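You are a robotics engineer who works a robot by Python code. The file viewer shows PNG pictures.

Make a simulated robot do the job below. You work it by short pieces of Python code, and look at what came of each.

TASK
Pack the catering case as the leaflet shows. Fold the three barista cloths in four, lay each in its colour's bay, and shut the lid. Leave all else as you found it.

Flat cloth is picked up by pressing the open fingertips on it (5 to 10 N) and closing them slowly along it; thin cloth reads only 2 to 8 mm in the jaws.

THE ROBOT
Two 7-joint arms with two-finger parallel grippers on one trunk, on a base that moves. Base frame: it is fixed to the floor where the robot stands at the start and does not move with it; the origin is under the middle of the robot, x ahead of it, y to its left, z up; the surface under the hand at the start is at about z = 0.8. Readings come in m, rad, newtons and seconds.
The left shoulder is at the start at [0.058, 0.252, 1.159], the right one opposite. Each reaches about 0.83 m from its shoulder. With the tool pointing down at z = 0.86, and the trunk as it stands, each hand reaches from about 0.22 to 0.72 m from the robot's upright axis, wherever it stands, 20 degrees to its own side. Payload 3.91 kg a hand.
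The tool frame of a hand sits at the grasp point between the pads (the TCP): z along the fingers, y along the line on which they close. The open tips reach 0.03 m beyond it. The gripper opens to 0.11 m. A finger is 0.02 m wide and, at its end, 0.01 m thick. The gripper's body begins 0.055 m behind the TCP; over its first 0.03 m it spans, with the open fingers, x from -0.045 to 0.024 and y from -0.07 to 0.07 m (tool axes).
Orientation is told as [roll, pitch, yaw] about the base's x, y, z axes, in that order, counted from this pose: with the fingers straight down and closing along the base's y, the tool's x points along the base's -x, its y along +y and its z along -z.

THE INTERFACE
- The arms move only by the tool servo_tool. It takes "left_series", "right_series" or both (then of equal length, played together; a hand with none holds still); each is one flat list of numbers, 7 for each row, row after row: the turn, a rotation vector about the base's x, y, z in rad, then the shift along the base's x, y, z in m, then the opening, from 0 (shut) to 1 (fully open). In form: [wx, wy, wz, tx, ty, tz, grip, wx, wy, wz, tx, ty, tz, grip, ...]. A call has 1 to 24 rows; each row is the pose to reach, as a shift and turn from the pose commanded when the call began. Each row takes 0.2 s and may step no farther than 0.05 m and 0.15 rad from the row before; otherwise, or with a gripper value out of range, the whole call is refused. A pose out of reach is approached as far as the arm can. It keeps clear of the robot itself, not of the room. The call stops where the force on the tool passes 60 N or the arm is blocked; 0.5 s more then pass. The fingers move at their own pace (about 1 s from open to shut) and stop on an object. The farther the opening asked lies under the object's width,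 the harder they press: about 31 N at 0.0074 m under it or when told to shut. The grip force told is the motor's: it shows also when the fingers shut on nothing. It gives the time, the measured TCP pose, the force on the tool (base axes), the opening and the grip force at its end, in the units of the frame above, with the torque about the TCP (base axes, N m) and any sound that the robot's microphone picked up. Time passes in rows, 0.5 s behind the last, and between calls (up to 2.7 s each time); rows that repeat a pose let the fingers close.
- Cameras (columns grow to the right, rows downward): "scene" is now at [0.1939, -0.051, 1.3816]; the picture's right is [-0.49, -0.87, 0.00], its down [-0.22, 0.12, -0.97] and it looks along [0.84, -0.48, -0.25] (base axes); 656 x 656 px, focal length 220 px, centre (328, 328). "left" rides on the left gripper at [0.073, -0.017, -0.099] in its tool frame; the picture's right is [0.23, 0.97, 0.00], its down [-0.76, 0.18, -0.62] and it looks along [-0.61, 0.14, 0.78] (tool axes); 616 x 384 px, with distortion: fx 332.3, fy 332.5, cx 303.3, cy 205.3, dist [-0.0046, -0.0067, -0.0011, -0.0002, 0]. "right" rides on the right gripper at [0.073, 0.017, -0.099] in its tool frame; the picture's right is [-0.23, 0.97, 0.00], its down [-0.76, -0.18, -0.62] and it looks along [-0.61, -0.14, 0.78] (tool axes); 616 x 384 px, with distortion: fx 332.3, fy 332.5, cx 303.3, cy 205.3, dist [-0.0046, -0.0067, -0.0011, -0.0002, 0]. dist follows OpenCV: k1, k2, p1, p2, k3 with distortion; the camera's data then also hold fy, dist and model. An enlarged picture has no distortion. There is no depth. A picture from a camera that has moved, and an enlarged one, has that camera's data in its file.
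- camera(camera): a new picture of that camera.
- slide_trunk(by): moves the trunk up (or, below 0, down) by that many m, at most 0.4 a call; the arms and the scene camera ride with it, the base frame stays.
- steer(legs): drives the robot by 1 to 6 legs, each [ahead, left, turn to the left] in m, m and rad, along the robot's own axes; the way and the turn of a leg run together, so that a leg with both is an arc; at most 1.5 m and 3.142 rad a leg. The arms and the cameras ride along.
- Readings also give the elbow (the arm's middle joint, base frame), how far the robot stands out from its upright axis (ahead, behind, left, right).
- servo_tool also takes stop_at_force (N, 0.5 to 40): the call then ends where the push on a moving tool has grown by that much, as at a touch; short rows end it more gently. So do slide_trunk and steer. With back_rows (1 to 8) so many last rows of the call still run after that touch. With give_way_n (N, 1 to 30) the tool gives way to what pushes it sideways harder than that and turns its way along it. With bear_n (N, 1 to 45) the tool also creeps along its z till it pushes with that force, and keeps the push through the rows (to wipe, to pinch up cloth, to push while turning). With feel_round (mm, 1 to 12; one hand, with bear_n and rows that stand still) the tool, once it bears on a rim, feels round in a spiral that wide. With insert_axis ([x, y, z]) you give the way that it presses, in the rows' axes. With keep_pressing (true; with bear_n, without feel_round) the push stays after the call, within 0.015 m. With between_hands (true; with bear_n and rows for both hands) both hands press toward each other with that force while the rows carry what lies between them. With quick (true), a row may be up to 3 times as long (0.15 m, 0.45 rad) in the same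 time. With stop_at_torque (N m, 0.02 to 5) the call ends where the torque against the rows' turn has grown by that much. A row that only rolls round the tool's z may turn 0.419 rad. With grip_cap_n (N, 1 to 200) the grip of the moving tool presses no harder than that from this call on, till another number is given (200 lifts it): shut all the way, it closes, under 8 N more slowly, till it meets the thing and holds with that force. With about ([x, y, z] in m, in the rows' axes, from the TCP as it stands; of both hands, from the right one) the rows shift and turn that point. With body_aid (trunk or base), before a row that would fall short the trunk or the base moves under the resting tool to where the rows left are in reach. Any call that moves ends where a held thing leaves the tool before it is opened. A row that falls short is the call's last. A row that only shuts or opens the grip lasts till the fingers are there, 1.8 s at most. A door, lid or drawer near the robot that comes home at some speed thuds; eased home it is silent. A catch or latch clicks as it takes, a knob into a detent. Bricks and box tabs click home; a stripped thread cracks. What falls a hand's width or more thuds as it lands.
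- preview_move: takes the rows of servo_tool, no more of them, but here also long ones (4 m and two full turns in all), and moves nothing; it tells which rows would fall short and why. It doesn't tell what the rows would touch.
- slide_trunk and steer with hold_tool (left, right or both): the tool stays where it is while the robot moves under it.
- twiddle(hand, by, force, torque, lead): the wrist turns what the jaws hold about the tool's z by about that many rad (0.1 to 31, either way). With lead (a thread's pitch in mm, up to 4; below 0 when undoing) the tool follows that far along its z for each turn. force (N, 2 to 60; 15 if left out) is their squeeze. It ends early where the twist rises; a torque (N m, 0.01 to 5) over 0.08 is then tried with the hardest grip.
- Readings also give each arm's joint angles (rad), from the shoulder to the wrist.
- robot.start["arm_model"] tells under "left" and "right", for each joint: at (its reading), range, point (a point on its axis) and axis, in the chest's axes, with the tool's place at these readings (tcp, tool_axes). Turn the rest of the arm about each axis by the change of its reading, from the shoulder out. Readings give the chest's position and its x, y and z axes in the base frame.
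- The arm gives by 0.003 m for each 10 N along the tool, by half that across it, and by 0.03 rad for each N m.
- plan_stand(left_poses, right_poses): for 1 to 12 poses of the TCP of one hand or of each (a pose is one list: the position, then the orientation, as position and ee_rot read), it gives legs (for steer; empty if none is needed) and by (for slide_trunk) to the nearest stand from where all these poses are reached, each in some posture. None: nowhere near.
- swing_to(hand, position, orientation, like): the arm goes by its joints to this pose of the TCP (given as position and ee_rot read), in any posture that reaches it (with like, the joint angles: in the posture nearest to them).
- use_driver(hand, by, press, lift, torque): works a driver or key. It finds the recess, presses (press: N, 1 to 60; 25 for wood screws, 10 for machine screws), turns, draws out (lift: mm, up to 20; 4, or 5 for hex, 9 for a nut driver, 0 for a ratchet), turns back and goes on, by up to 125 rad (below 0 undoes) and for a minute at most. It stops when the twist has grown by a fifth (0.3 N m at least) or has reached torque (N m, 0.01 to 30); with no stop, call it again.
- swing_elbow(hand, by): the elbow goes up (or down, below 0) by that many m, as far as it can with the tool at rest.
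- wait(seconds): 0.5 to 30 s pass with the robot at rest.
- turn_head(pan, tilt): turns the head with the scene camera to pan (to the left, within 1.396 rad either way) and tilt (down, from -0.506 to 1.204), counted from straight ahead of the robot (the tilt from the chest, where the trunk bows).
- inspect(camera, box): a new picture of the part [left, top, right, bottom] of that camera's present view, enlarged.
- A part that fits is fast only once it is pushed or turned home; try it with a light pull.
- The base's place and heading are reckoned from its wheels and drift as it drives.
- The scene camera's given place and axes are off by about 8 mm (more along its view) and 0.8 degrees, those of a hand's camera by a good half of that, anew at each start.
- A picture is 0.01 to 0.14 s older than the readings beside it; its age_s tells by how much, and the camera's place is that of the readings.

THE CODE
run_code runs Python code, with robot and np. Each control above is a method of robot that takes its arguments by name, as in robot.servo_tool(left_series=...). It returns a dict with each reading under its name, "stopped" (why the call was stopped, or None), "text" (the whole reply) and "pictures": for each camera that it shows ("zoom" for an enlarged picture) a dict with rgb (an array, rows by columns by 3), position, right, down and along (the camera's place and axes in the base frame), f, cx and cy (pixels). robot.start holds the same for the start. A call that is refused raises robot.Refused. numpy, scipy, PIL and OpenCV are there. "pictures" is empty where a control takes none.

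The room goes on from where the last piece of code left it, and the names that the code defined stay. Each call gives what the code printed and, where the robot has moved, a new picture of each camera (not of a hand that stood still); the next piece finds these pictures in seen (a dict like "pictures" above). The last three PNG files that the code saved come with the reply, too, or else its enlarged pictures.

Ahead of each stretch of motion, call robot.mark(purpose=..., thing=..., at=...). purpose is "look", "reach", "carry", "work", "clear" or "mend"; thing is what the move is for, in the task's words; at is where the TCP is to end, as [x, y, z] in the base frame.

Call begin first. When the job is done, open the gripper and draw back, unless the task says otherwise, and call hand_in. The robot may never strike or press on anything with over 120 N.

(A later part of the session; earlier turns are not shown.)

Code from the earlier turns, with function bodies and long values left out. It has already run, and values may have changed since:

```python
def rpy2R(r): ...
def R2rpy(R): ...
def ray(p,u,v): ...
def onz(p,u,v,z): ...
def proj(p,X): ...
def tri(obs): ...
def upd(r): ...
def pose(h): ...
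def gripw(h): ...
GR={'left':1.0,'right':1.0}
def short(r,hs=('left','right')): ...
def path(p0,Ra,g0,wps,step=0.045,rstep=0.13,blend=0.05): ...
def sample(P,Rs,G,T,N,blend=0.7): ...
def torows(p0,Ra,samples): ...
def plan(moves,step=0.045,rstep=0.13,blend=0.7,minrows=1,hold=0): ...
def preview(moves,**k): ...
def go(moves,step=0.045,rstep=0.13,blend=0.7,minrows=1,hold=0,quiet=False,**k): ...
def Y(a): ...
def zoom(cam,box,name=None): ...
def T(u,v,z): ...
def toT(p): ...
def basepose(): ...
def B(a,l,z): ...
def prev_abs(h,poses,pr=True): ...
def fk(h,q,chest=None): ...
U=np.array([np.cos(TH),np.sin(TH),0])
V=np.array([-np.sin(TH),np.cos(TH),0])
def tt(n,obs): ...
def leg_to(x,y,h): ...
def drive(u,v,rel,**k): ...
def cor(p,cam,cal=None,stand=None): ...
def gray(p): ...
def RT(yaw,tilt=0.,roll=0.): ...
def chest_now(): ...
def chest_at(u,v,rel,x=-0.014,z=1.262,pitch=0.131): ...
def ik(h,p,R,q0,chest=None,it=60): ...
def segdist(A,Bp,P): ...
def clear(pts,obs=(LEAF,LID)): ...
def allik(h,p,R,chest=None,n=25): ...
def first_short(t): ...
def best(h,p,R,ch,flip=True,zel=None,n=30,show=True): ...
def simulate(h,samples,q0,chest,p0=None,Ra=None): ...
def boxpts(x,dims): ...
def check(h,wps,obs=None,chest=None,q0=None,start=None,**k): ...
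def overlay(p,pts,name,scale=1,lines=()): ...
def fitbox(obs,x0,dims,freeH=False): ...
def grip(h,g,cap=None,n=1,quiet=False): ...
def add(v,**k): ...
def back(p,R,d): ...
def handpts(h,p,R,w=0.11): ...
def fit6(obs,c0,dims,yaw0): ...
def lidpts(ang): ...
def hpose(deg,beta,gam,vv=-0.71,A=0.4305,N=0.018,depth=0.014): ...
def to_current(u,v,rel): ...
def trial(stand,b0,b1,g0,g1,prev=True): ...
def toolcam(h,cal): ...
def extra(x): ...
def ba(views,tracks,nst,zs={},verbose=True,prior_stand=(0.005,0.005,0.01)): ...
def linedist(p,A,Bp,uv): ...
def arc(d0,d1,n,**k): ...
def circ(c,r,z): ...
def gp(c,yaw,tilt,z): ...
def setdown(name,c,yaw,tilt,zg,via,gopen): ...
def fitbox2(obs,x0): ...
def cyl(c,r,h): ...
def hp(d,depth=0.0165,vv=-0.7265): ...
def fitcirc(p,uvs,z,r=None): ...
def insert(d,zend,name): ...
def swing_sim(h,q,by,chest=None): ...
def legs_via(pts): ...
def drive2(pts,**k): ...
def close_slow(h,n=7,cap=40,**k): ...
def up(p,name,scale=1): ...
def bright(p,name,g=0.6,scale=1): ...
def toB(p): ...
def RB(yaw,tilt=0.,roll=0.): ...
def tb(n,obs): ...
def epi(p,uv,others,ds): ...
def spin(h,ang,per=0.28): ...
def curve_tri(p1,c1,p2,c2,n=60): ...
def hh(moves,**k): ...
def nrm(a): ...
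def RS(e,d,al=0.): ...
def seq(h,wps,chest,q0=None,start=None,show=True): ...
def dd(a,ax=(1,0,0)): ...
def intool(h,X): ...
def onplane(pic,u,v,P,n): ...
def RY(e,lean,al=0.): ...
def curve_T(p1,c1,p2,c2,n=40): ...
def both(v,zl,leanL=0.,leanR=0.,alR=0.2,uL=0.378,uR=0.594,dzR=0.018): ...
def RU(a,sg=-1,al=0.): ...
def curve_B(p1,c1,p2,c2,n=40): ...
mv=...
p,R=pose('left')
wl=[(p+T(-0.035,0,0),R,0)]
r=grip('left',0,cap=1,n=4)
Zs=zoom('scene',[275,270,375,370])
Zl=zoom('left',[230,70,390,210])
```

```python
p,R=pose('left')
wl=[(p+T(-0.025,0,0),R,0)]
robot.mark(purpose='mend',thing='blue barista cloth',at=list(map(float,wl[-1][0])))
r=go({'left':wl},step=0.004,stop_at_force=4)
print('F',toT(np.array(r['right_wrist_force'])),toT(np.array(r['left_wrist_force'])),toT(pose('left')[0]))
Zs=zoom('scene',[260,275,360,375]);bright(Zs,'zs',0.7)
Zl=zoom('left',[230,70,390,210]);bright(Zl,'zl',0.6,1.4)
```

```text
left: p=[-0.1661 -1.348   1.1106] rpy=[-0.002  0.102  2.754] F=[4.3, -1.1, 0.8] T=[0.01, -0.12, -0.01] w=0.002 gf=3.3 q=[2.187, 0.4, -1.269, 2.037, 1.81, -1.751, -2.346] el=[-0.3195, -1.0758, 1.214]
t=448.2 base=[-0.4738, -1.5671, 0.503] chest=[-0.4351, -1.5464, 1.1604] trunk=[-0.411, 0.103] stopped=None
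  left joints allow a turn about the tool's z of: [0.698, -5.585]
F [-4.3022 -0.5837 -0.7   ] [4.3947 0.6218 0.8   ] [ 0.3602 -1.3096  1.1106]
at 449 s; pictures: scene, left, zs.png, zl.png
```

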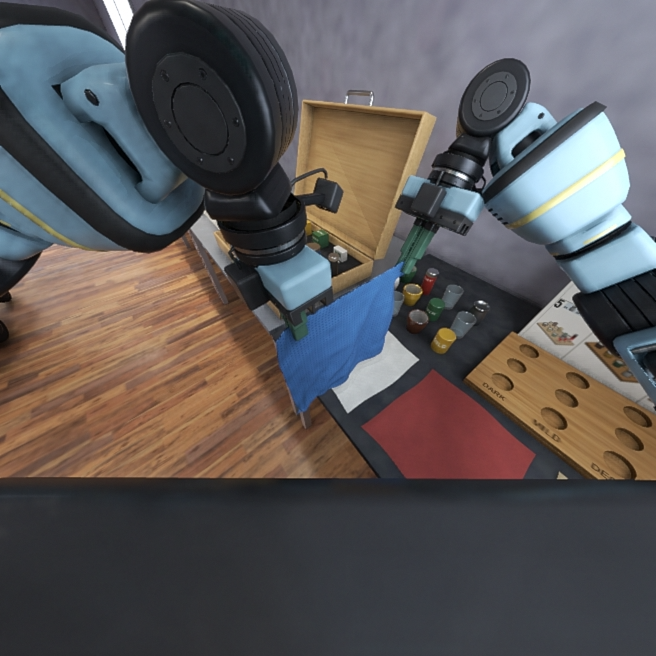

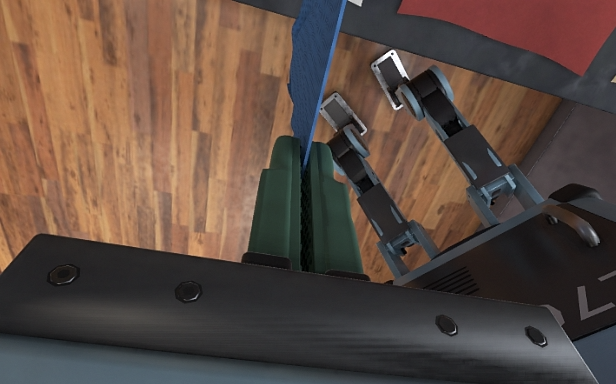

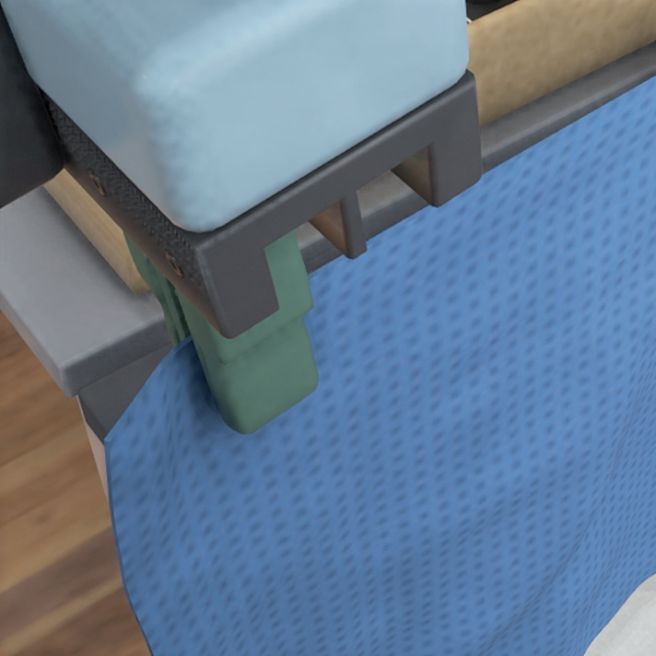

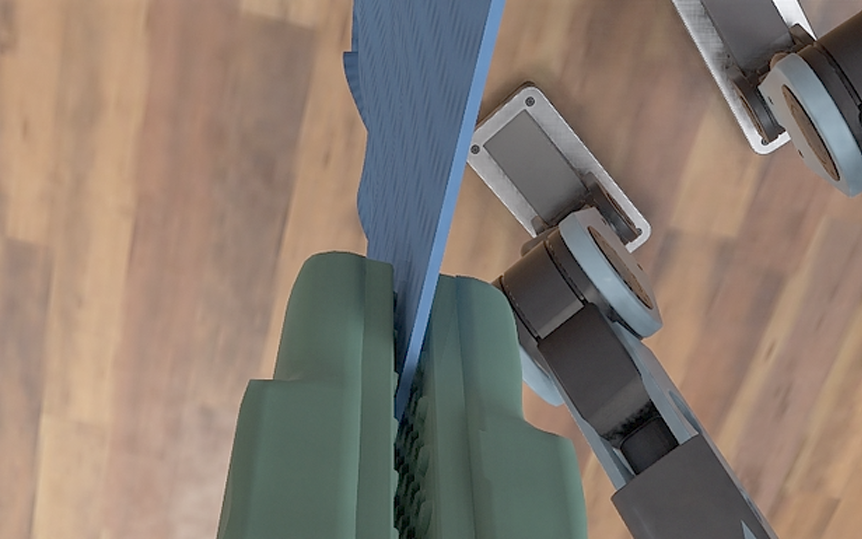

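```python
p,R=pose('left')
r=go({'left':[(p+T(-0.01,0,0),R,0)]},step=0.004,quiet=True)
mv={'left':[(T(0.385,-1.32,1.105),RS((-1,0,0),(0,0,-1),-0.05),0)],'right':[(T(0.610,-1.32,1.107),RY((-1,0,0),0,0.25),0)]}
hh(mv)
robot.mark(purpose='work',thing='blue barista cloth',at=list(map(float,mv['left'][-1][0])))
r=go(mv,minrows=5,grip_cap_n=40)
print('F',toT(np.array(r['right_wrist_force'])),toT(np.array(r['left_wrist_force'])),toT(pose('left')[0]),toT(pose('right')[0]))
Zs=zoom('scene',[270,230,460,420]);bright(Zs,'zs',0.7)
```

```text
hand-hand gap, pinch distance [(0.091, 0.229), (0.065, 0.221)]
left: p=[-0.1483 -1.3675  1.1043] rpy=[0.    0.049 2.745] F=[-0.6, 0.5, -1.2] T=[0.01, 0.02, 0.0] w=0.0017 gf=30.9 q=[2.204, 0.302, -1.306, 1.932, 1.822, -1.768, -2.36] el=[-0.2933, -1.1002, 1.2139]
right: p=[ 0.0604 -1.4546  1.1067] rpy=[ 0.    -0.246  2.746] F=[0.8, -0.1, -0.3] T=[0.02, 0.03, -0.02] w=0.0018 gf=30.5 q=[2.028, 0.543, -1.147, 1.473, 1.791, -1.929, -1.223] el=[0.0336, -1.7445, 1.1635]
t=451.5 base=[-0.4738, -1.5672, 0.503] chest=[-0.4354, -1.546, 1.1576] trunk=[-0.411, 0.103] stopped=None
  left joints allow a turn about the tool's z of: [0.698, -5.76]
  right joints allow a turn about the tool's z of: [4.363, -1.745]
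F [ 0.7777  0.2124 -0.3   ] [-0.7453  0.2336 -1.2   ] [ 0.3841 -1.3208  1.1043] [ 0.6102 -1.3218  1.1067]
at 452 s; pictures: scene, right, left, zs.png
```

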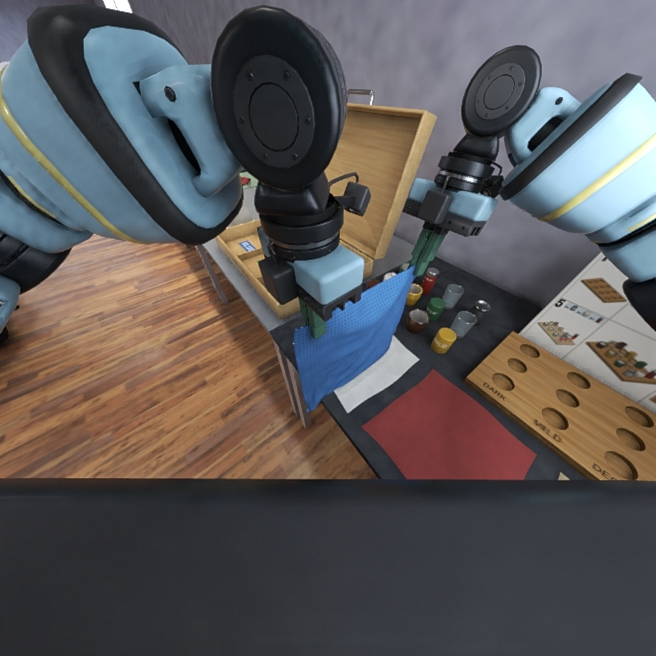

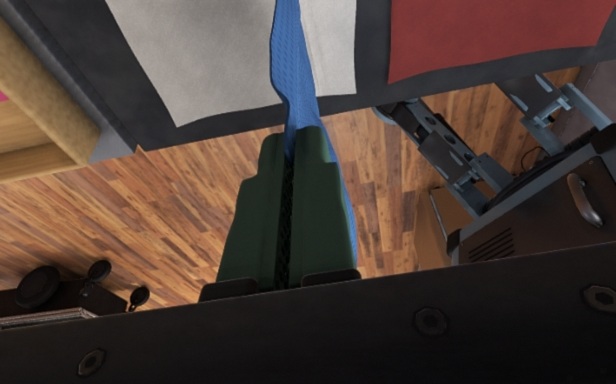

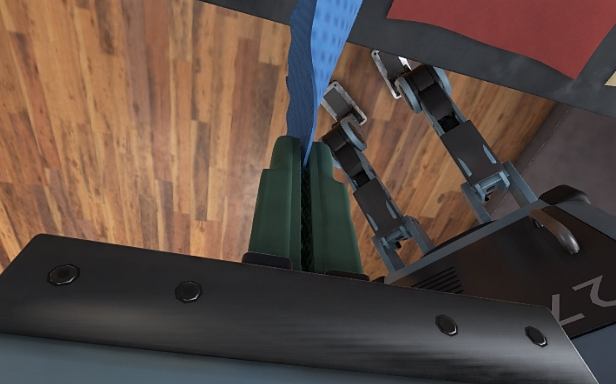

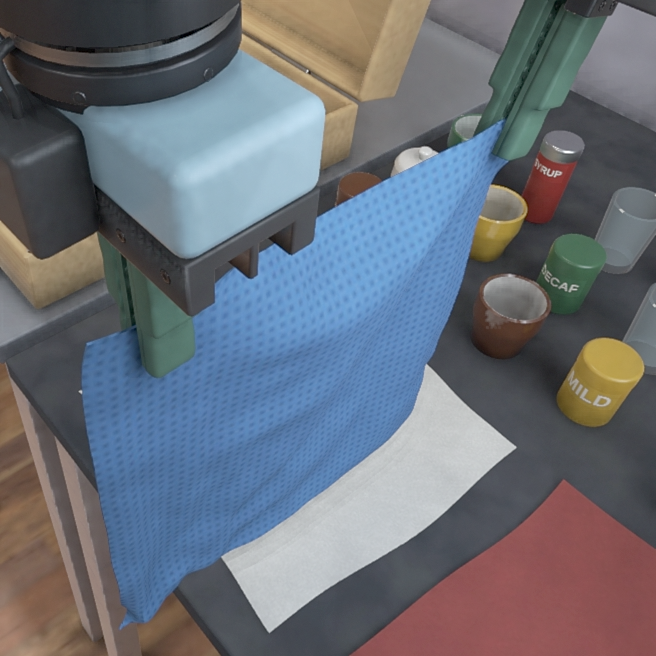

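```python
S2=cor(Zs,'scene')
for nm,a,b in [('A',122,628),('e',145,622),('e',230,548),('e',330,482),('D',410,418),('B',86,343),('top',320,214)]:
    print(nm,[np.round(toT(onplane(S2,a,b,T(0,vv,0),V)),3) for vv in (-1.31,-1.32,-1.33)])
c0=onz(S2,500,345,0.80);print('brown cup foot',toT(c0),'top',toT(onplane(S2,512,298,c0,V)),'MILD foot',toT(onz(S2,590,405,0.80)))
def both2(v,zl,leanL=0.,leanR=0.,alR=0.2,uL=0.385,uR=0.612,dv=0.):
    return (T(uL,v,zl),RY((-1,0,0),leanL,-0.05),0),(T(uR,v+dv,zl+0.002),RY((-1,0,0),leanR,alR),0)
W=[both2(-1.305,1.075,-0.05,-0.05,0.2),both2(-1.24,1.01,-0.1,-0.05,0.15),both2(-1.168,0.94,0.0,0.1,0.1)]
mv={'left':[w[0] for w in W],'right':[w[1] for w in W]}
W2=[both2(-1.225,0.93,0.25,0.25,0.1),both2(-1.285,0.89,0.55,0.5,0.1),both2(-1.315,0.841,0.7,0.65,0.1)]
hh(mv);seq('left',[w[0] for w in W+W2],chest_now());seq('right',[w[1] for w in W+W2],chest_now());preview(mv)
```

```text
A [array([ 0.352, -1.31 ,  0.807]), array([ 0.347, -1.32 ,  0.835]), array([ 0.343, -1.33 ,  0.863])]
e [array([ 0.369, -1.31 ,  0.788]), array([ 0.364, -1.32 ,  0.818]), array([ 0.359, -1.33 ,  0.847])]
e [array([ 0.445, -1.31 ,  0.803]), array([ 0.436, -1.32 ,  0.832]), array([ 0.426, -1.33 ,  0.86 ])]
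e [array([ 0.55 , -1.31 ,  0.784]), array([ 0.534, -1.32 ,  0.814]), array([ 0.519, -1.33 ,  0.843])]
D [array([ 0.643, -1.31 ,  0.789]), array([ 0.623, -1.32 ,  0.818]), array([ 0.602, -1.33 ,  0.848])]
B [array([ 0.36 , -1.31 ,  1.088]), array([ 0.355, -1.32 ,  1.101]), array([ 0.35 , -1.33 ,  1.113])]
top [array([ 0.487, -1.31 ,  1.087]), array([ 0.475, -1.32 ,  1.1  ]), array([ 0.463, -1.33 ,  1.112])]
brown cup foot [ 0.7591 -1.3109  0.8   ] top [ 0.7396 -1.3109  0.8721] MILD foot [ 0.7631 -1.3985  0.8   ]
hand-hand gap, pinch distance [(0.061, 0.223), (0.059, 0.224), (0.057, 0.224), (0.055, 0.224), (0.053, 0.224), (0.051, 0.225)]
   l [ 0.385 -1.305  1.075] err 0.000 mg 0.26 [ 2.13  0.36 -1.33  1.94  1.78 -1.72 -2.41] el [ 0.13 -1.12  1.19] wr [ 0.38 -1.3   1.26]
   l [ 0.385 -1.24   1.01 ] err 0.000 mg 0.30 [ 1.99  0.48 -1.39  1.87  1.66 -1.65 -2.63] el [ 0.1  -1.1   1.15] wr [ 0.38 -1.22  1.2 ]
   l [ 0.385 -1.168  0.94 ] err 0.000 mg 0.19 [ 1.91  0.54 -1.49  1.77  1.47 -1.56 -2.82] el [ 0.07 -1.1   1.12] wr [ 0.38 -1.17  1.13]
   l [ 0.385 -1.225  0.93 ] err 0.000 mg 0.27 [ 1.95  0.43 -1.6   1.97  1.26 -1.65 -2.5 ] el [ 0.11 -1.11  1.13] wr [ 0.38 -1.27  1.11]
   l [ 0.385 -1.285  0.89 ] err 0.000 mg 0.17 [ 1.92  0.18 -1.79  2.03  1.03 -1.84 -2.18] el [ 0.19 -1.15  1.11] wr [ 0.38 -1.38  1.05]
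   l [ 0.385 -1.315  0.841] err 0.000 mg 0.09 [ 1.83  0.02 -1.94  1.96  0.9  -1.92 -2.05] el [ 0.22 -1.18  1.08] wr [ 0.38 -1.44  0.99]
   r [ 0.612 -1.305  1.077] err 0.000 mg 0.08 [ 2.01  0.49 -1.2   1.42  1.73 -1.92 -1.25] el [ 0.69 -1.58  1.16] wr [ 0.65 -1.3   1.26]
   r [ 0.612 -1.24   1.012] err 0.000 mg 0.11 [ 1.96  0.31 -1.29  1.17  1.58 -1.81 -1.38] el [ 0.66 -1.53  1.14] wr [ 0.64 -1.23  1.2 ]
   r [ 0.612 -1.168  0.942] err 0.000 mg 0.24 [ 1.88  0.15 -1.34  0.91  1.43 -1.55 -1.52] el [ 0.62 -1.49  1.11] wr [ 0.63 -1.19  1.13]
   r [ 0.612 -1.225  0.932] err 0.000 mg 0.50 [ 1.79  0.45 -1.31  1.42  1.38 -1.42 -1.33] el [ 0.68 -1.58  1.09] wr [ 0.63 -1.27  1.12]
   r [ 0.612 -1.285  0.892] err 0.000 mg 0.65 [ 1.6   0.74 -1.29  1.81  1.2  -1.12 -1.24] el [ 0.71 -1.67  1.05] wr [ 0.63 -1.38  1.06]
   r [ 0.612 -1.315  0.843] err 0.000 mg 0.61 [ 1.43  0.86 -1.31  1.91  1.03 -0.87 -1.22] el [ 0.7  -1.73  1.02] wr [ 0.63 -1.43  0.99]
6 rows: every row is in reach
at 452 s; pictures: scene
```

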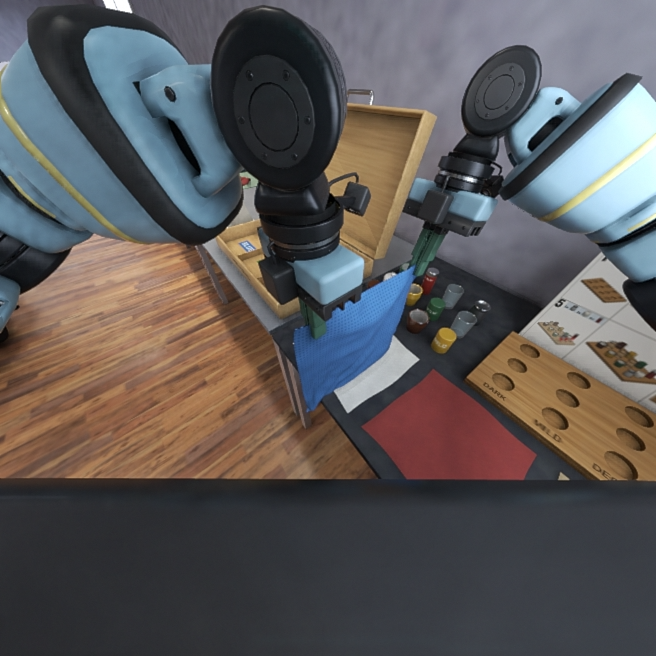

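```python
W=[both2(-1.298,1.078,-0.05,-0.05,0.2),both2(-1.232,1.012,-0.1,-0.05,0.15),both2(-1.16,0.942,0.0,0.1,0.1)]
mv={'left':[w[0] for w in W],'right':[w[1] for w in W]}
robot.mark(purpose='work',thing='blue barista cloth',at=list(map(float,mv['left'][-1][0])))
r=go(mv,step=0.018,blend=0.8)
Zs=zoom('scene',[270,270,430,430]);bright(Zs,'zs',0.8)
```

```text
left: p=[-0.0868 -1.2188  0.9455] rpy=[-0.001  0.042  2.751] F=[0.8, -0.5, -0.2] T=[-0.03, -0.02, 0.02] w=0.0017 gf=31.6 q=[1.899, 0.546, -1.468, 1.74, 1.468, -1.587, -2.847] el=[-0.3491, -1.0435, 1.1184]
right: p=[ 0.1253 -1.3051  0.9438] rpy=[-0.099 -0.096  2.76 ] F=[-0.2, 0.0, -0.3] T=[0.0, 0.0, 0.0] w=0.0018 gf=30.8 q=[1.955, 0.117, -1.496, 0.826, 1.574, -1.478, -1.552] el=[-0.0009, -1.6068, 1.1291]
t=454.9 base=[-0.4737, -1.5671, 0.503] chest=[-0.4358, -1.5465, 1.1584] trunk=[-0.411, 0.103] stopped=None
  left joints allow a turn about the tool's z of: [0.175, -5.934]
  right joints allow a turn about the tool's z of: [4.538, -1.396]
at 455 s; pictures: scene, right, left, zs.png
```

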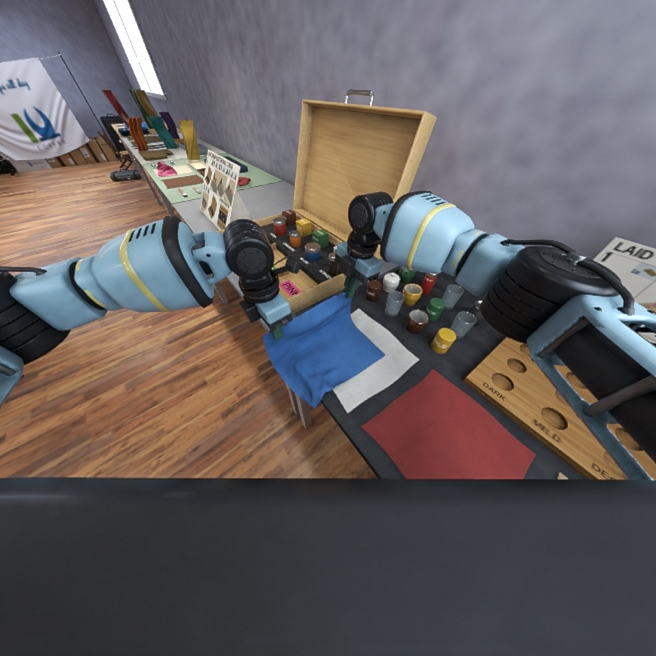

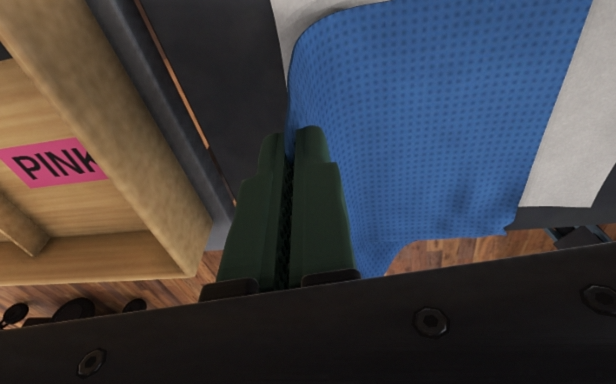

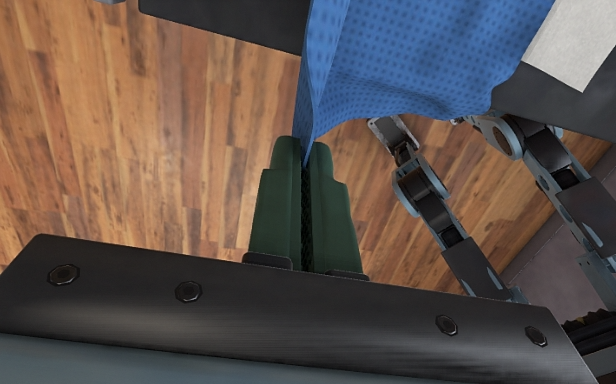

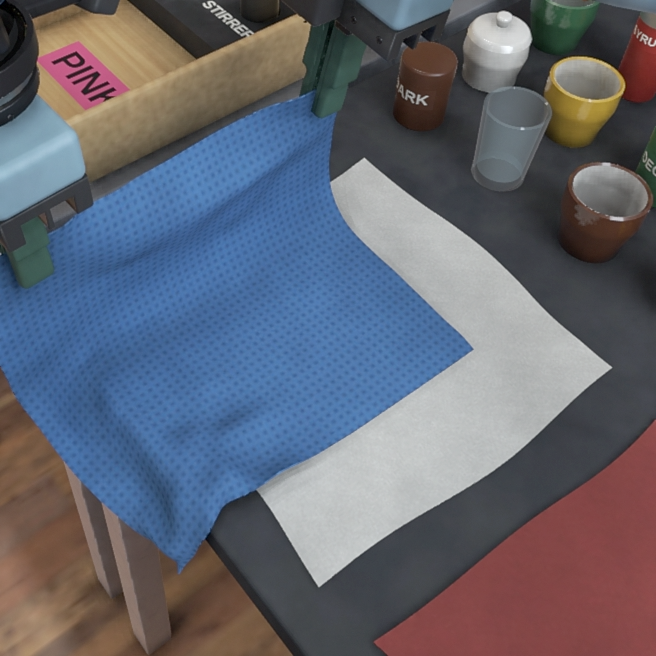

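```python
S2=cor(Zs,'scene');pl=cor(seen['left'],'left');pr=cor(seen['right'],'right')
for nm,a,b in [('D',473,349),('e',380,415),('e',300,463),('e',255,490),('e',208,537),('side',360,240)]: print('S',nm,toT(onz(S2,a,b,0.802)))
for a,b in [(555,0),(522,60),(492,92)]: print('L',toT(onz(pl,a,b,0.802)))
for a,b in [(590,0),(555,100),(520,205),(390,0)]: print('R',toT(onz(pr,a,b,0.802)))
```

```text
S D [ 0.6169 -1.3179  0.802 ]
S e [ 0.5314 -1.3149  0.802 ]
S e [ 0.469  -1.3082  0.802 ]
S e [ 0.4359 -1.3046  0.802 ]
S e [ 0.3959 -1.3101  0.802 ]
S side [ 0.6253 -1.1987  0.802 ]
L [ 0.4767 -1.3074  0.802 ]
L [ 0.4396 -1.308   0.802 ]
L [ 0.4149 -1.2995  0.802 ]
R [ 0.6034 -1.3088  0.802 ]
R [ 0.5413 -1.3064  0.802 ]
R [ 0.4371 -1.305   0.802 ]
R [ 0.626  -1.1986  0.802 ]
at 455 s; pictures: none, as the robot has not moved
```

```python
W2=[both2(-1.222,0.935,0.25,0.25,0.1,uR=0.61),both2(-1.28,0.892,0.55,0.5,0.1,uR=0.609,dv=-0.004),both2(-1.307,0.841,0.7,0.65,0.1,uR=0.609,dv=-0.006)]
mv={'left':[w[0] for w in W2],'right':[w[1] for w in W2]}
robot.mark(purpose='work',thing='blue barista cloth',at=list(map(float,mv['left'][-1][0])))
r=go(mv,step=0.018,blend=0.8)
Zr=zoom('right',[90,40,410,260]);bright(Zr,'zr',0.7,1.5)
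Zs=zoom('scene',[310,305,400,395]);bright(Zs,'zs',0.7)
```

```text
left: p=[-0.1417 -1.3543  0.8375] rpy=[-0.693  0.045  2.718] F=[-0.9, -0.7, 0.4] T=[-0.01, 0.0, -0.01] w=0.0017 gf=31.4 q=[1.977, -0.026, -2.065, 1.958, 1.009, -1.756, -1.962] el=[-0.2331, -1.1897, 1.1185]
right: p=[ 0.0624 -1.4461  0.8451] rpy=[-0.66  -0.08   2.811] F=[0.5, 0.2, 0.3] T=[-0.03, -0.03, -0.02] w=0.0018 gf=31.0 q=[1.587, 0.876, -1.504, 1.913, 1.033, -0.77, -1.138] el=[0.0036, -1.864, 1.0513]
t=458.3 base=[-0.4738, -1.5671, 0.503] chest=[-0.4352, -1.5458, 1.1575] trunk=[-0.411, 0.103] stopped=None
  left joints allow a turn about the tool's z of: [1.047, -5.061]
  right joints allow a turn about the tool's z of: [5.236, -2.967]
at 458 s; pictures: scene, right, left, zr.png, zs.png
```

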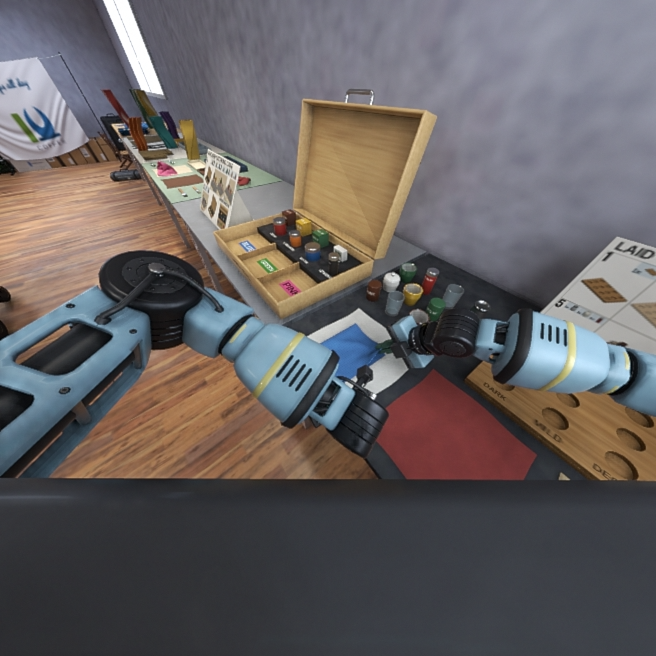

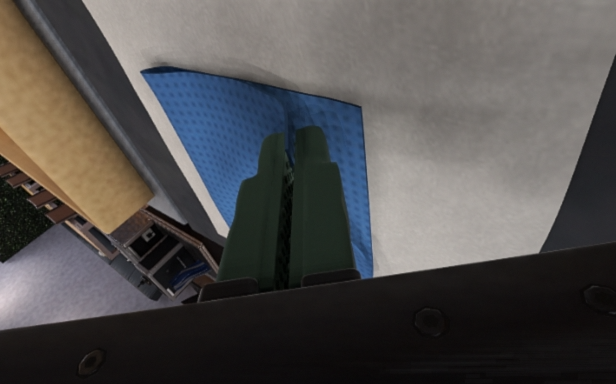

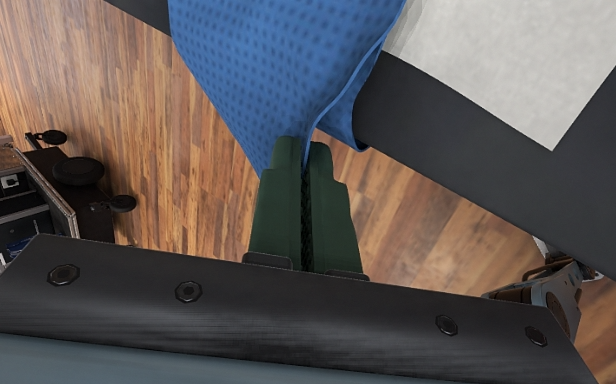

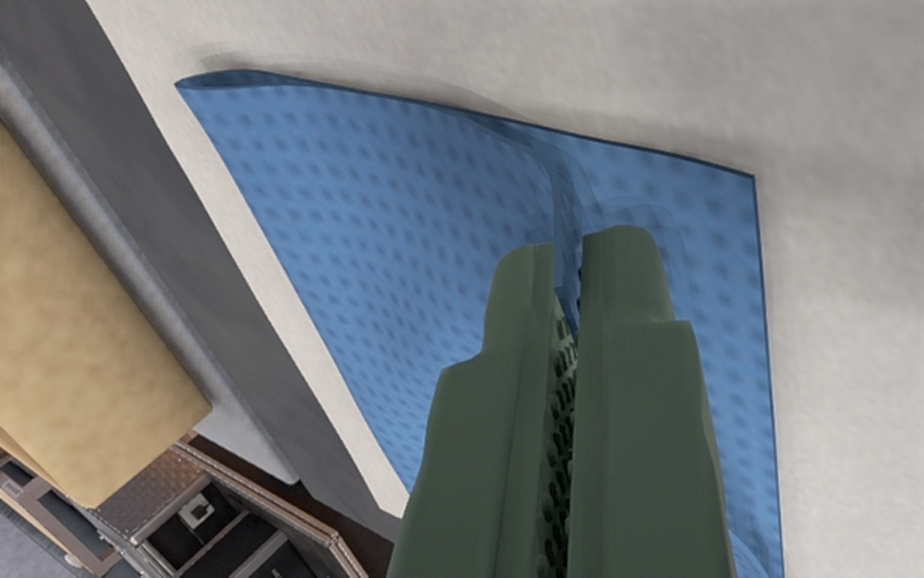

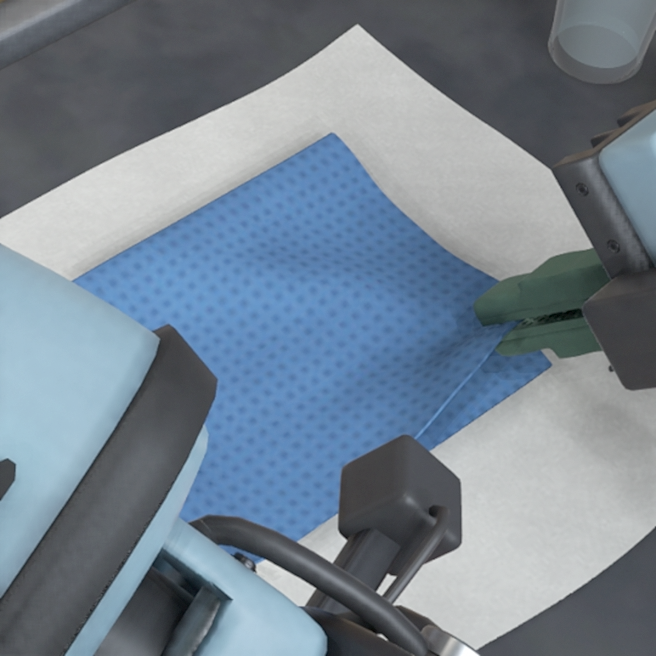

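```python
pL,RL=pose('left');pR,RR=pose('right')
robot.mark(purpose='clear',thing='blue barista cloth',at=list(map(float,back(pL,RL,0.045)+[0,0,0.1])))
r=upd(robot.servo_tool(left_series=[0,0,0,0,0,0,0.11],right_series=[0,0,0,0,0,0,0.11]));GR['left']=0.11;GR['right']=0.11
r=go({'left':[(back(pL,RL,0.04),RL,0.12)],'right':[(back(pR,RR,0.04),RR,0.12)]},step=0.015,quiet=True)
r=upd(robot.slide_trunk(by=0.10));short(r)
plA=cor(robot.camera(camera='left')['pictures']['left'],'left')
vg=-1.24
mv={'left':[(T(0.37,-1.28,0.97),RU(0.3),0.4),(T(0.325,-1.25,0.88),RU(0.95),0.7),(T(0.315,vg,0.782),RU(1.57),0.78)],
    'right':[(B(0.38,-0.28,1.05),RB(0.9,0),0.3)]}
seq('left',mv['left'],chest_now());seq('right',mv['right'],chest_now());preview(mv)
```

```text
left: p=[-0.1529 -1.378   0.9688] rpy=[-0.693  0.046  2.717] F=[0.2, 0.1, 0.6] T=[-0.03, 0.04, 0.0] w=0.0129 gf=0.0 q=[1.772, -0.059, -2.072, 1.864, 1.101, -1.66, -2.037] el=[-0.2771, -1.2236, 1.2652]
right: p=[ 0.0575 -1.47    0.9728] rpy=[-0.658 -0.085  2.816] F=[-0.1, -0.5, -0.5] T=[-0.02, 0.01, -0.02] w=0.0128 gf=0.0 q=[1.133, 0.827, -1.206, 1.782, 1.164, -0.915, -1.396] el=[-0.0516, -1.8798, 1.1345]
t=462.4 base=[-0.4737, -1.5671, 0.503] chest=[-0.4838, -1.5726, 1.2606] trunk=[-0.511, 0.003] stopped=None
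   l [ 0.37 -1.28  0.97] err 0.000 mg 0.35 [ 1.47  0.54 -1.63  1.96  1.15 -1.23 -0.99] el [ 0.04 -1.15  1.19] wr [ 0.31 -1.28  1.15]
   l [ 0.325 -1.25   0.88 ] err 0.000 mg 0.44 [ 0.93  0.89 -1.52  2.    0.25 -0.43 -0.81] el [-0.11 -1.18  1.09] wr [ 0.17 -1.25  0.99]
   l [ 0.315 -1.24   0.782] err 0.000 mg 0.56 [ 0.21  0.47 -0.71  1.28 -0.23  0.62 -0.98] el [-0.11 -1.35  0.95] wr [ 0.13 -1.24  0.78]
   r [ 0.616 -1.508  1.05 ] err 0.000 mg 0.23 [ 1.25  1.01 -1.08  2.09  1.41 -1.77  0.11] el [ 0.69 -1.8   1.18] wr [ 0.62 -1.51  1.24]
24 rows: every row is in reach
at 462 s; pictures: scene, right, left
```

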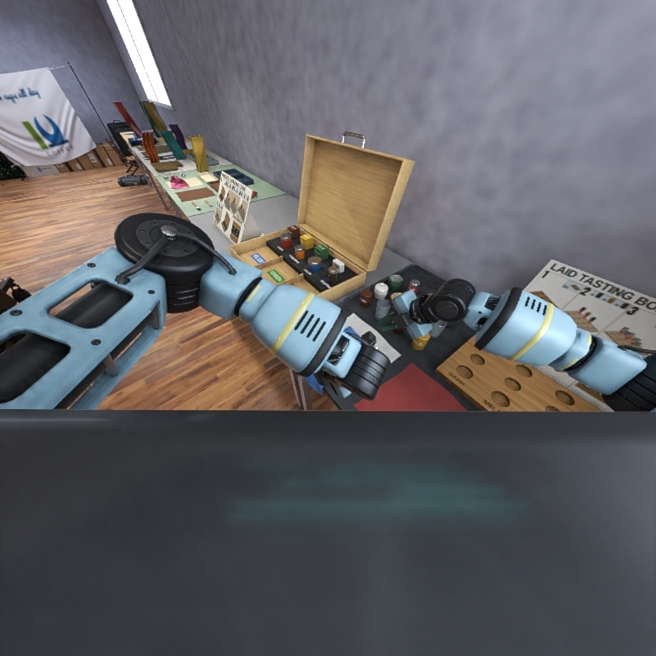

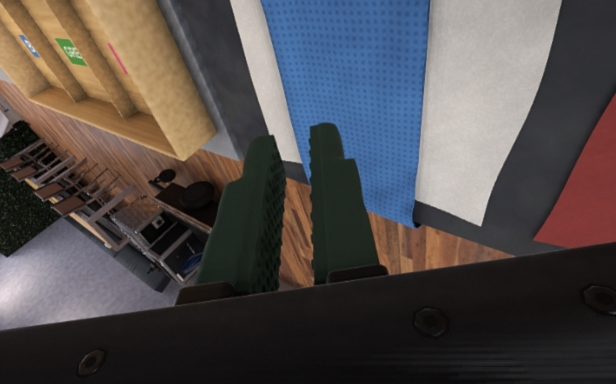

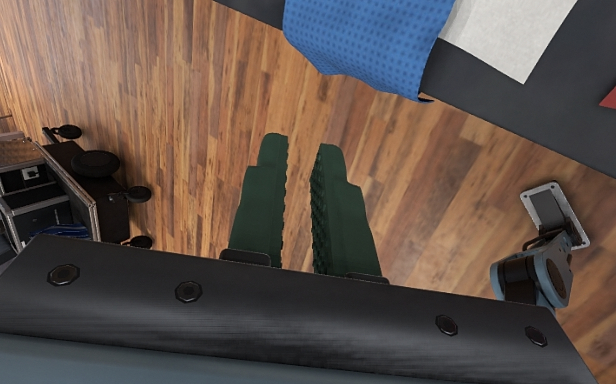

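```python
robot.mark(purpose='reach',thing='blue barista cloth',at=list(map(float,mv['left'][-1][0])))
r=go(mv,blend=1.2,rstep=0.145)
Zs=zoom('scene',[280,320,380,410]);bright(Zs,'zs',0.7)
Zl=zoom('left',[150,0,400,230]);bright(Zl,'zl',0.55,1.6)
```

```text
left: p=[-0.182  -1.266   0.7829] rpy=[ 1.569  0.002 -1.965] F=[1.0, -0.9, 0.4] T=[0.02, 0.03, 0.01] w=0.086 gf=0.1 q=[0.223, 0.48, -0.744, 1.279, -0.183, 0.616, -1.009] el=[-0.6147, -1.1996, 0.9572]
right: p=[-0.0066 -1.6291  1.0537] rpy=[-0.003  0.006  1.407] F=[0.3, 0.6, 0.4] T=[0.0, -0.02, 0.0] w=0.0332 gf=0.0 q=[1.243, 0.997, -1.054, 2.082, 1.41, -1.798, 0.099] el=[-0.0528, -1.928, 1.1817]
t=467.6 base=[-0.4738, -1.5671, 0.503] chest=[-0.4865, -1.5741, 1.26] trunk=[-0.511, 0.003] stopped=None
  left joints allow a turn about the tool's z of: [2.443, -4.712]
  right joints allow a turn about the tool's z of: [2.967, -2.967]
at 468 s; pictures: scene, right, left, zs.png, zl.png
```

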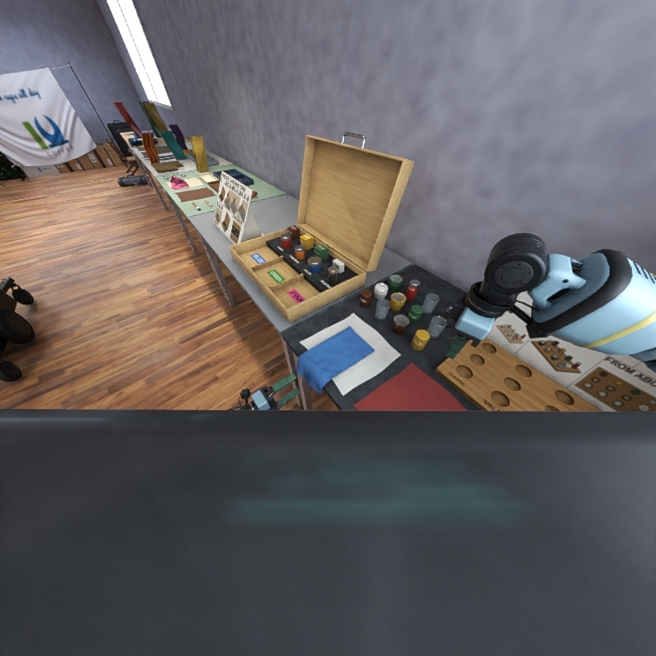

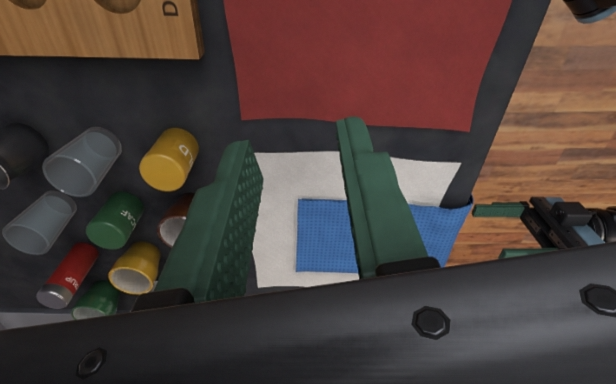

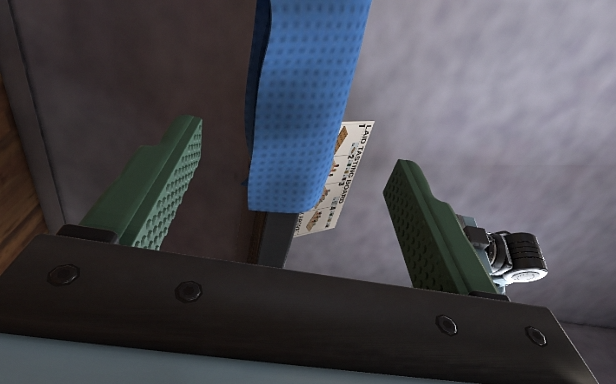

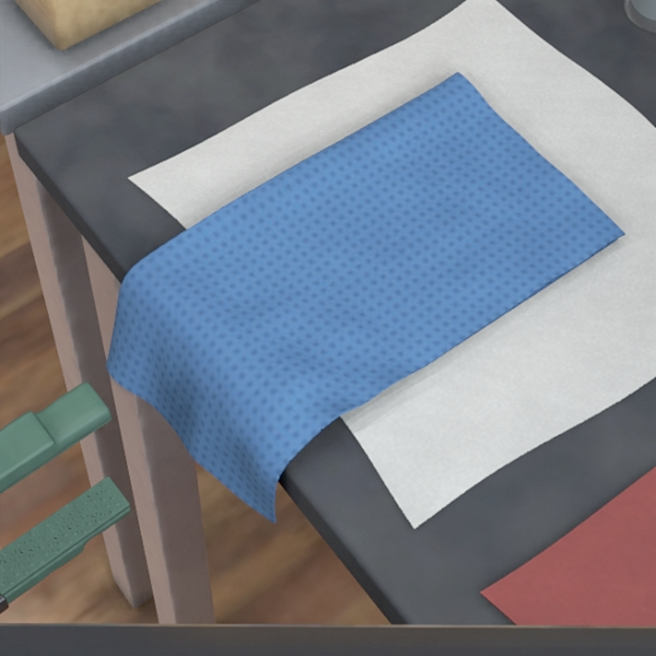

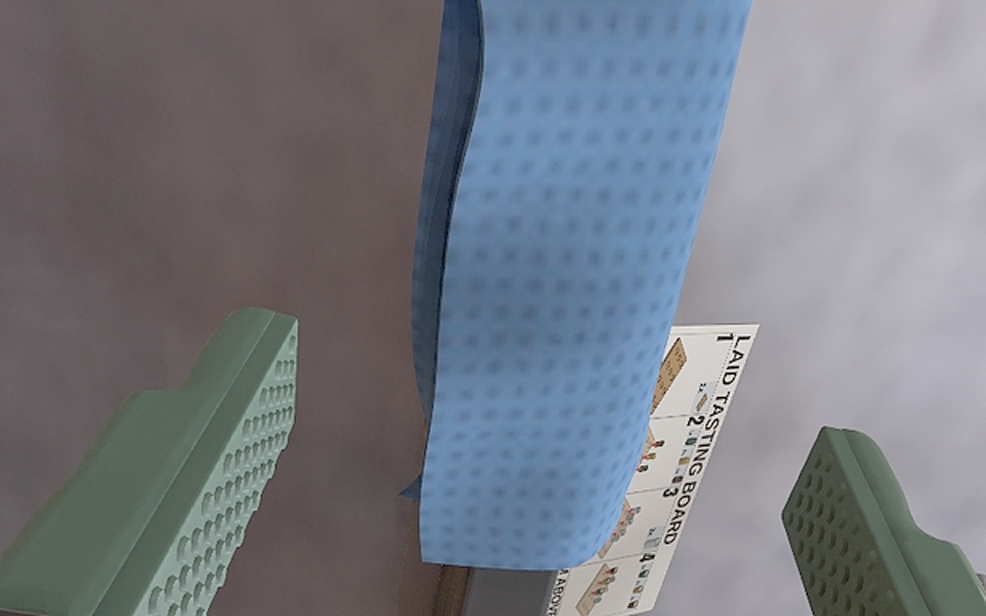

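```python
L2=cor(Zl,'left');S2=cor(Zs,'scene')
E=curve_T(L2,np.array([(480,10),(470,130),(447,250),(436,380),(425,480),(421,560)])/1.6,S2,[(108,368),(130,390),(160,412),(195,458),(235,490),(275,523)])
for a,b in [(443,10),(425,150),(413,300),(425,400)]:
    print([np.round(toT(onplane(L2,a/1.6,b/1.6,T(uu,0,0),U)),3) for uu in (0.38,0.39,0.396)])
print('far end',toT(onz(S2,458,72,0.808)),toT(onz(S2,625,234,0.804)),'at edge',toT(onz(S2,150,255,0.81)),toT(onz(S2,310,440,0.805)))
print('table',toT(onplane(L2,465/1.6,590/1.6,T(0.398,0,0),U)),toT(onplane(L2,550/1.6,590/1.6,T(0.398,0,0),U)),toT(onplane(L2,438/1.6,590/1.6,T(0.43,0,0),U)))
```

```text
[300.   6.] [108. 368.] [ 0.3752 -1.1881  0.7564] 17.7
[294.  81.] [123. 383.] [ 0.3753 -1.2038  0.7587] 0.3
[279. 156.] [156. 409.] [ 0.3805 -1.2267  0.7575] 0.4
[272. 238.] [186. 446.] [ 0.3801 -1.2538  0.7591] 0.4
[266. 300.] [223. 481.] [ 0.3836 -1.2814  0.7599] 0.4
[263. 350.] [264. 514.] [ 0.3882 -1.3089  0.7618] 0.0
[array([ 0.38 , -1.188,  0.752]), array([ 0.39 , -1.19 ,  0.751]), array([ 0.396, -1.191,  0.75 ])]
[array([ 0.38 , -1.21 ,  0.751]), array([ 0.39 , -1.213,  0.75 ]), array([ 0.396, -1.214,  0.75 ])]
[array([ 0.38 , -1.238,  0.753]), array([ 0.39 , -1.242,  0.752]), array([ 0.396, -1.245,  0.751])]
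[array([ 0.38 , -1.259,  0.758]), array([ 0.39 , -1.265,  0.757]), array([ 0.396, -1.268,  0.757])]
far end [ 0.6271 -1.1821  0.808 ] [ 0.6211 -1.3196  0.804 ] at edge [ 0.4153 -1.178   0.81  ] [ 0.4163 -1.3094  0.805 ]
table [ 0.398  -1.3251  0.7745] [ 0.398  -1.3199  0.7971] [ 0.43   -1.3554  0.7677]
at 468 s; pictures: none, as the robot has not moved
```

```python
vg=-1.245;Rh=RU(1.57)
robot.mark(purpose='reach',thing='blue barista cloth',at=list(map(float,T(0.352,vg,0.808))))
r=go({'left':[(T(0.382,vg,0.785),Rh,0.78)]},step=0.015,quiet=True)
wl=[(T(0.382,vg,0.799),Rh,0.78),(T(0.363,vg,0.805),Rh,0.71),(T(0.355,vg,0.809),Rh,0.51),(T(0.353,vg,0.809),Rh,0.26)]
r=go({'left':wl},step=0.005,blend=0.6)
print(toT(pose('left')[0]))
Zs2=zoom('scene',[283,355,333,405]);bright(Zs2,'zs',0.6)
Zl=zoom('left',[205,70,365,230]);bright(Zl,'zl',0.5,1.6)
```

```text
left: p=[-0.1488 -1.2829  0.8087] rpy=[ 1.571 -0.004 -1.962] F=[0.6, -0.3, 0.0] T=[0.0, 0.0, 0.01] w=0.0284 gf=0.1 q=[0.272, 0.456, -0.768, 1.342, -0.204, 0.508, -0.963] el=[-0.5942, -1.2019, 0.9546]
t=471.3 base=[-0.4738, -1.5671, 0.503] chest=[-0.4865, -1.5739, 1.26] trunk=[-0.511, 0.003] stopped=None
  left joints allow a turn about the tool's z of: [2.618, -4.712]
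[ 0.3514 -1.2428  0.8087]
at 471 s; pictures: scene, left, zs.png, zl.png
```

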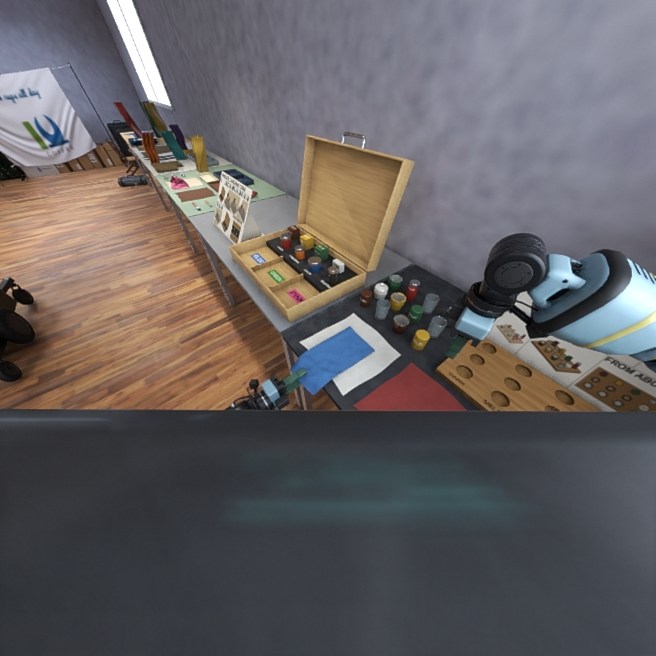

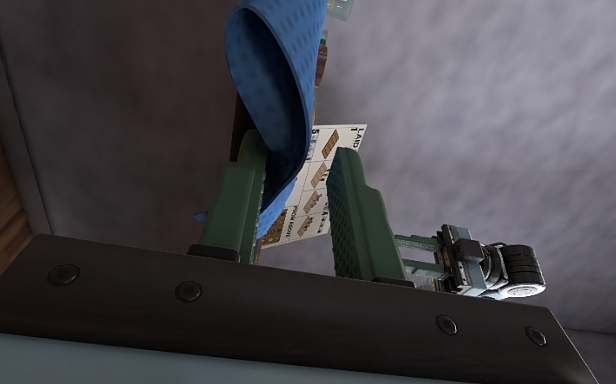

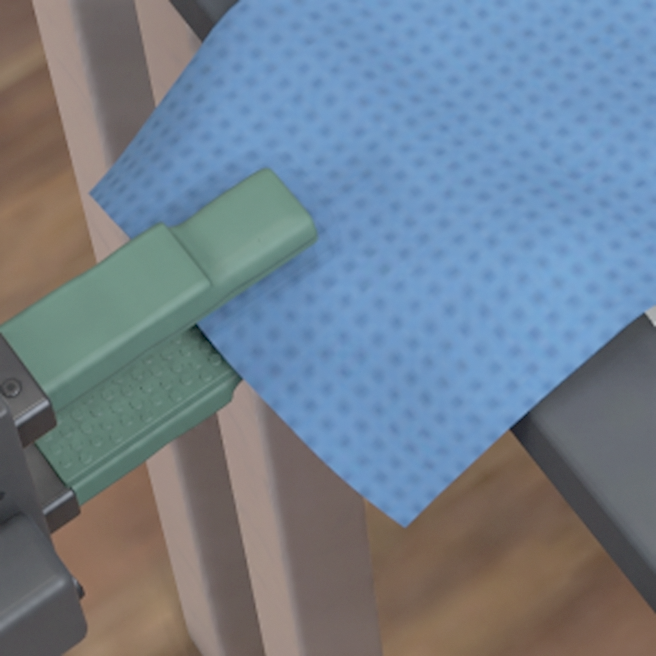

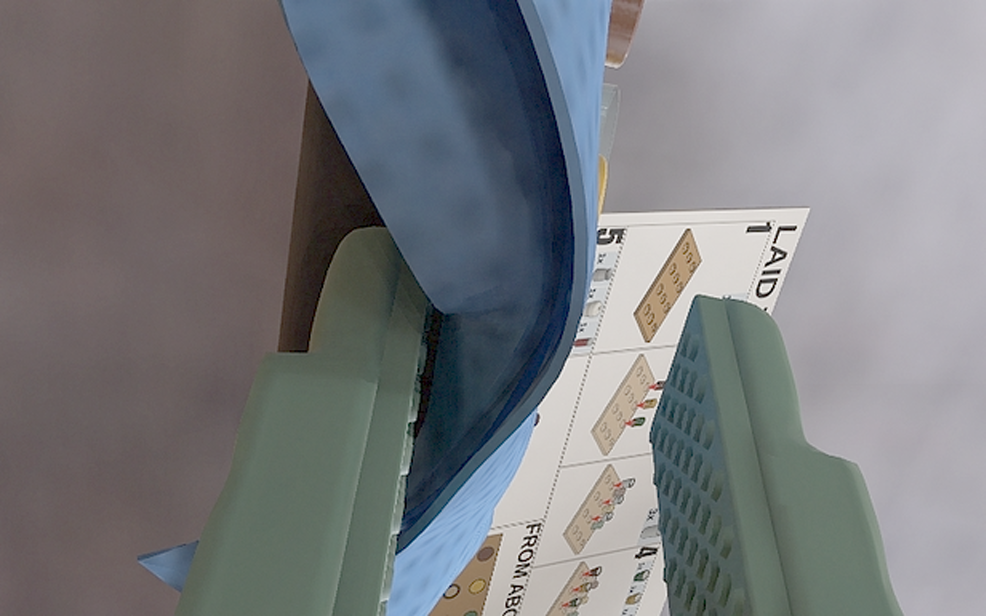

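```python
L2=cor(Zl,'left');pL,RL=pose('left')
for nm,a,b,x in [('tipcorner',392,232,0.01),('bottom edge near',440,312,0.01),('bottom edge far',413,440,-0.01),('top edge near',578,300,0.01),('top edge far',500,440,-0.01),('upper tip',697,297,0.01)]:
    print(nm,intool('left',onplane(L2,a/1.6,b/1.6,pL+x*RL[:,0],RL[:,0])))
Zl2=zoom('left',[235,120,315,200]);bright(Zl2,'zl',0.4,1.6)
```

```text
tipcorner [ 0.01   -0.0221  0.0321]
bottom edge near [ 0.01   -0.0155  0.0166]
bottom edge far [-0.01   -0.0157  0.0214]
top edge near [ 0.01   -0.0008  0.0252]
top edge far [-0.01   -0.0055  0.0246]
upper tip [0.01   0.0135 0.0317]
at 471 s; pictures: zl.png
```

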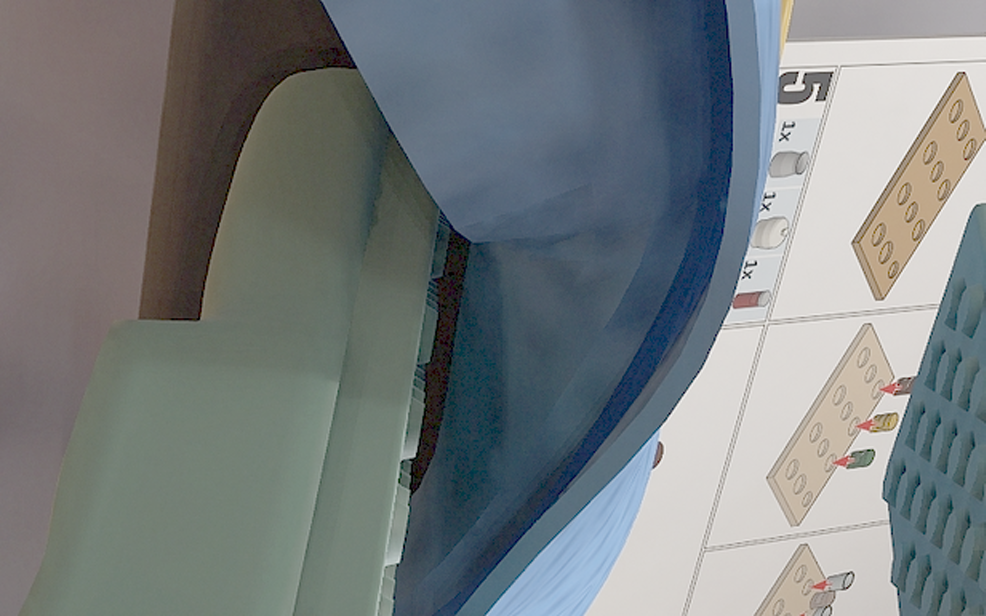

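```python
robot.mark(purpose='mend',thing='blue barista cloth',at=list(map(float,T(0.352,vg,0.808))))
r=go({'left':[(T(0.36,vg,0.80),Rh,0.6),(T(0.372,vg,0.783),Rh,0.8),(T(0.385,vg,0.783),Rh,0.8)]},step=0.007,quiet=True)
r=go({'left':[(T(0.399,vg,0.784),Rh,0.8)]},step=0.005,stop_at_force=4)
Zl=zoom('left',[150,60,400,260]);bright(Zl,'zl',0.45,1.6)
print(toT(pose('left')[0]))
```

```text
left: p=[-0.1048 -1.3009  0.7842] rpy=[ 1.574 -0.002 -1.964] F=[-0.1, -0.1, -0.2] T=[-0.05, 0.04, -0.02] w=0.0878 gf=0.0 q=[0.375, 0.298, -0.789, 1.096, -0.23, 0.576, -0.991] el=[-0.5421, -1.2295, 0.9476]
t=474.8 base=[-0.4737, -1.5671, 0.503] chest=[-0.4864, -1.5739, 1.26] trunk=[-0.511, 0.003] stopped=None
  left joints allow a turn about the tool's z of: [2.443, -4.712]
[ 0.3989 -1.2427  0.7842]
at 475 s; pictures: scene, left, zl.png
```

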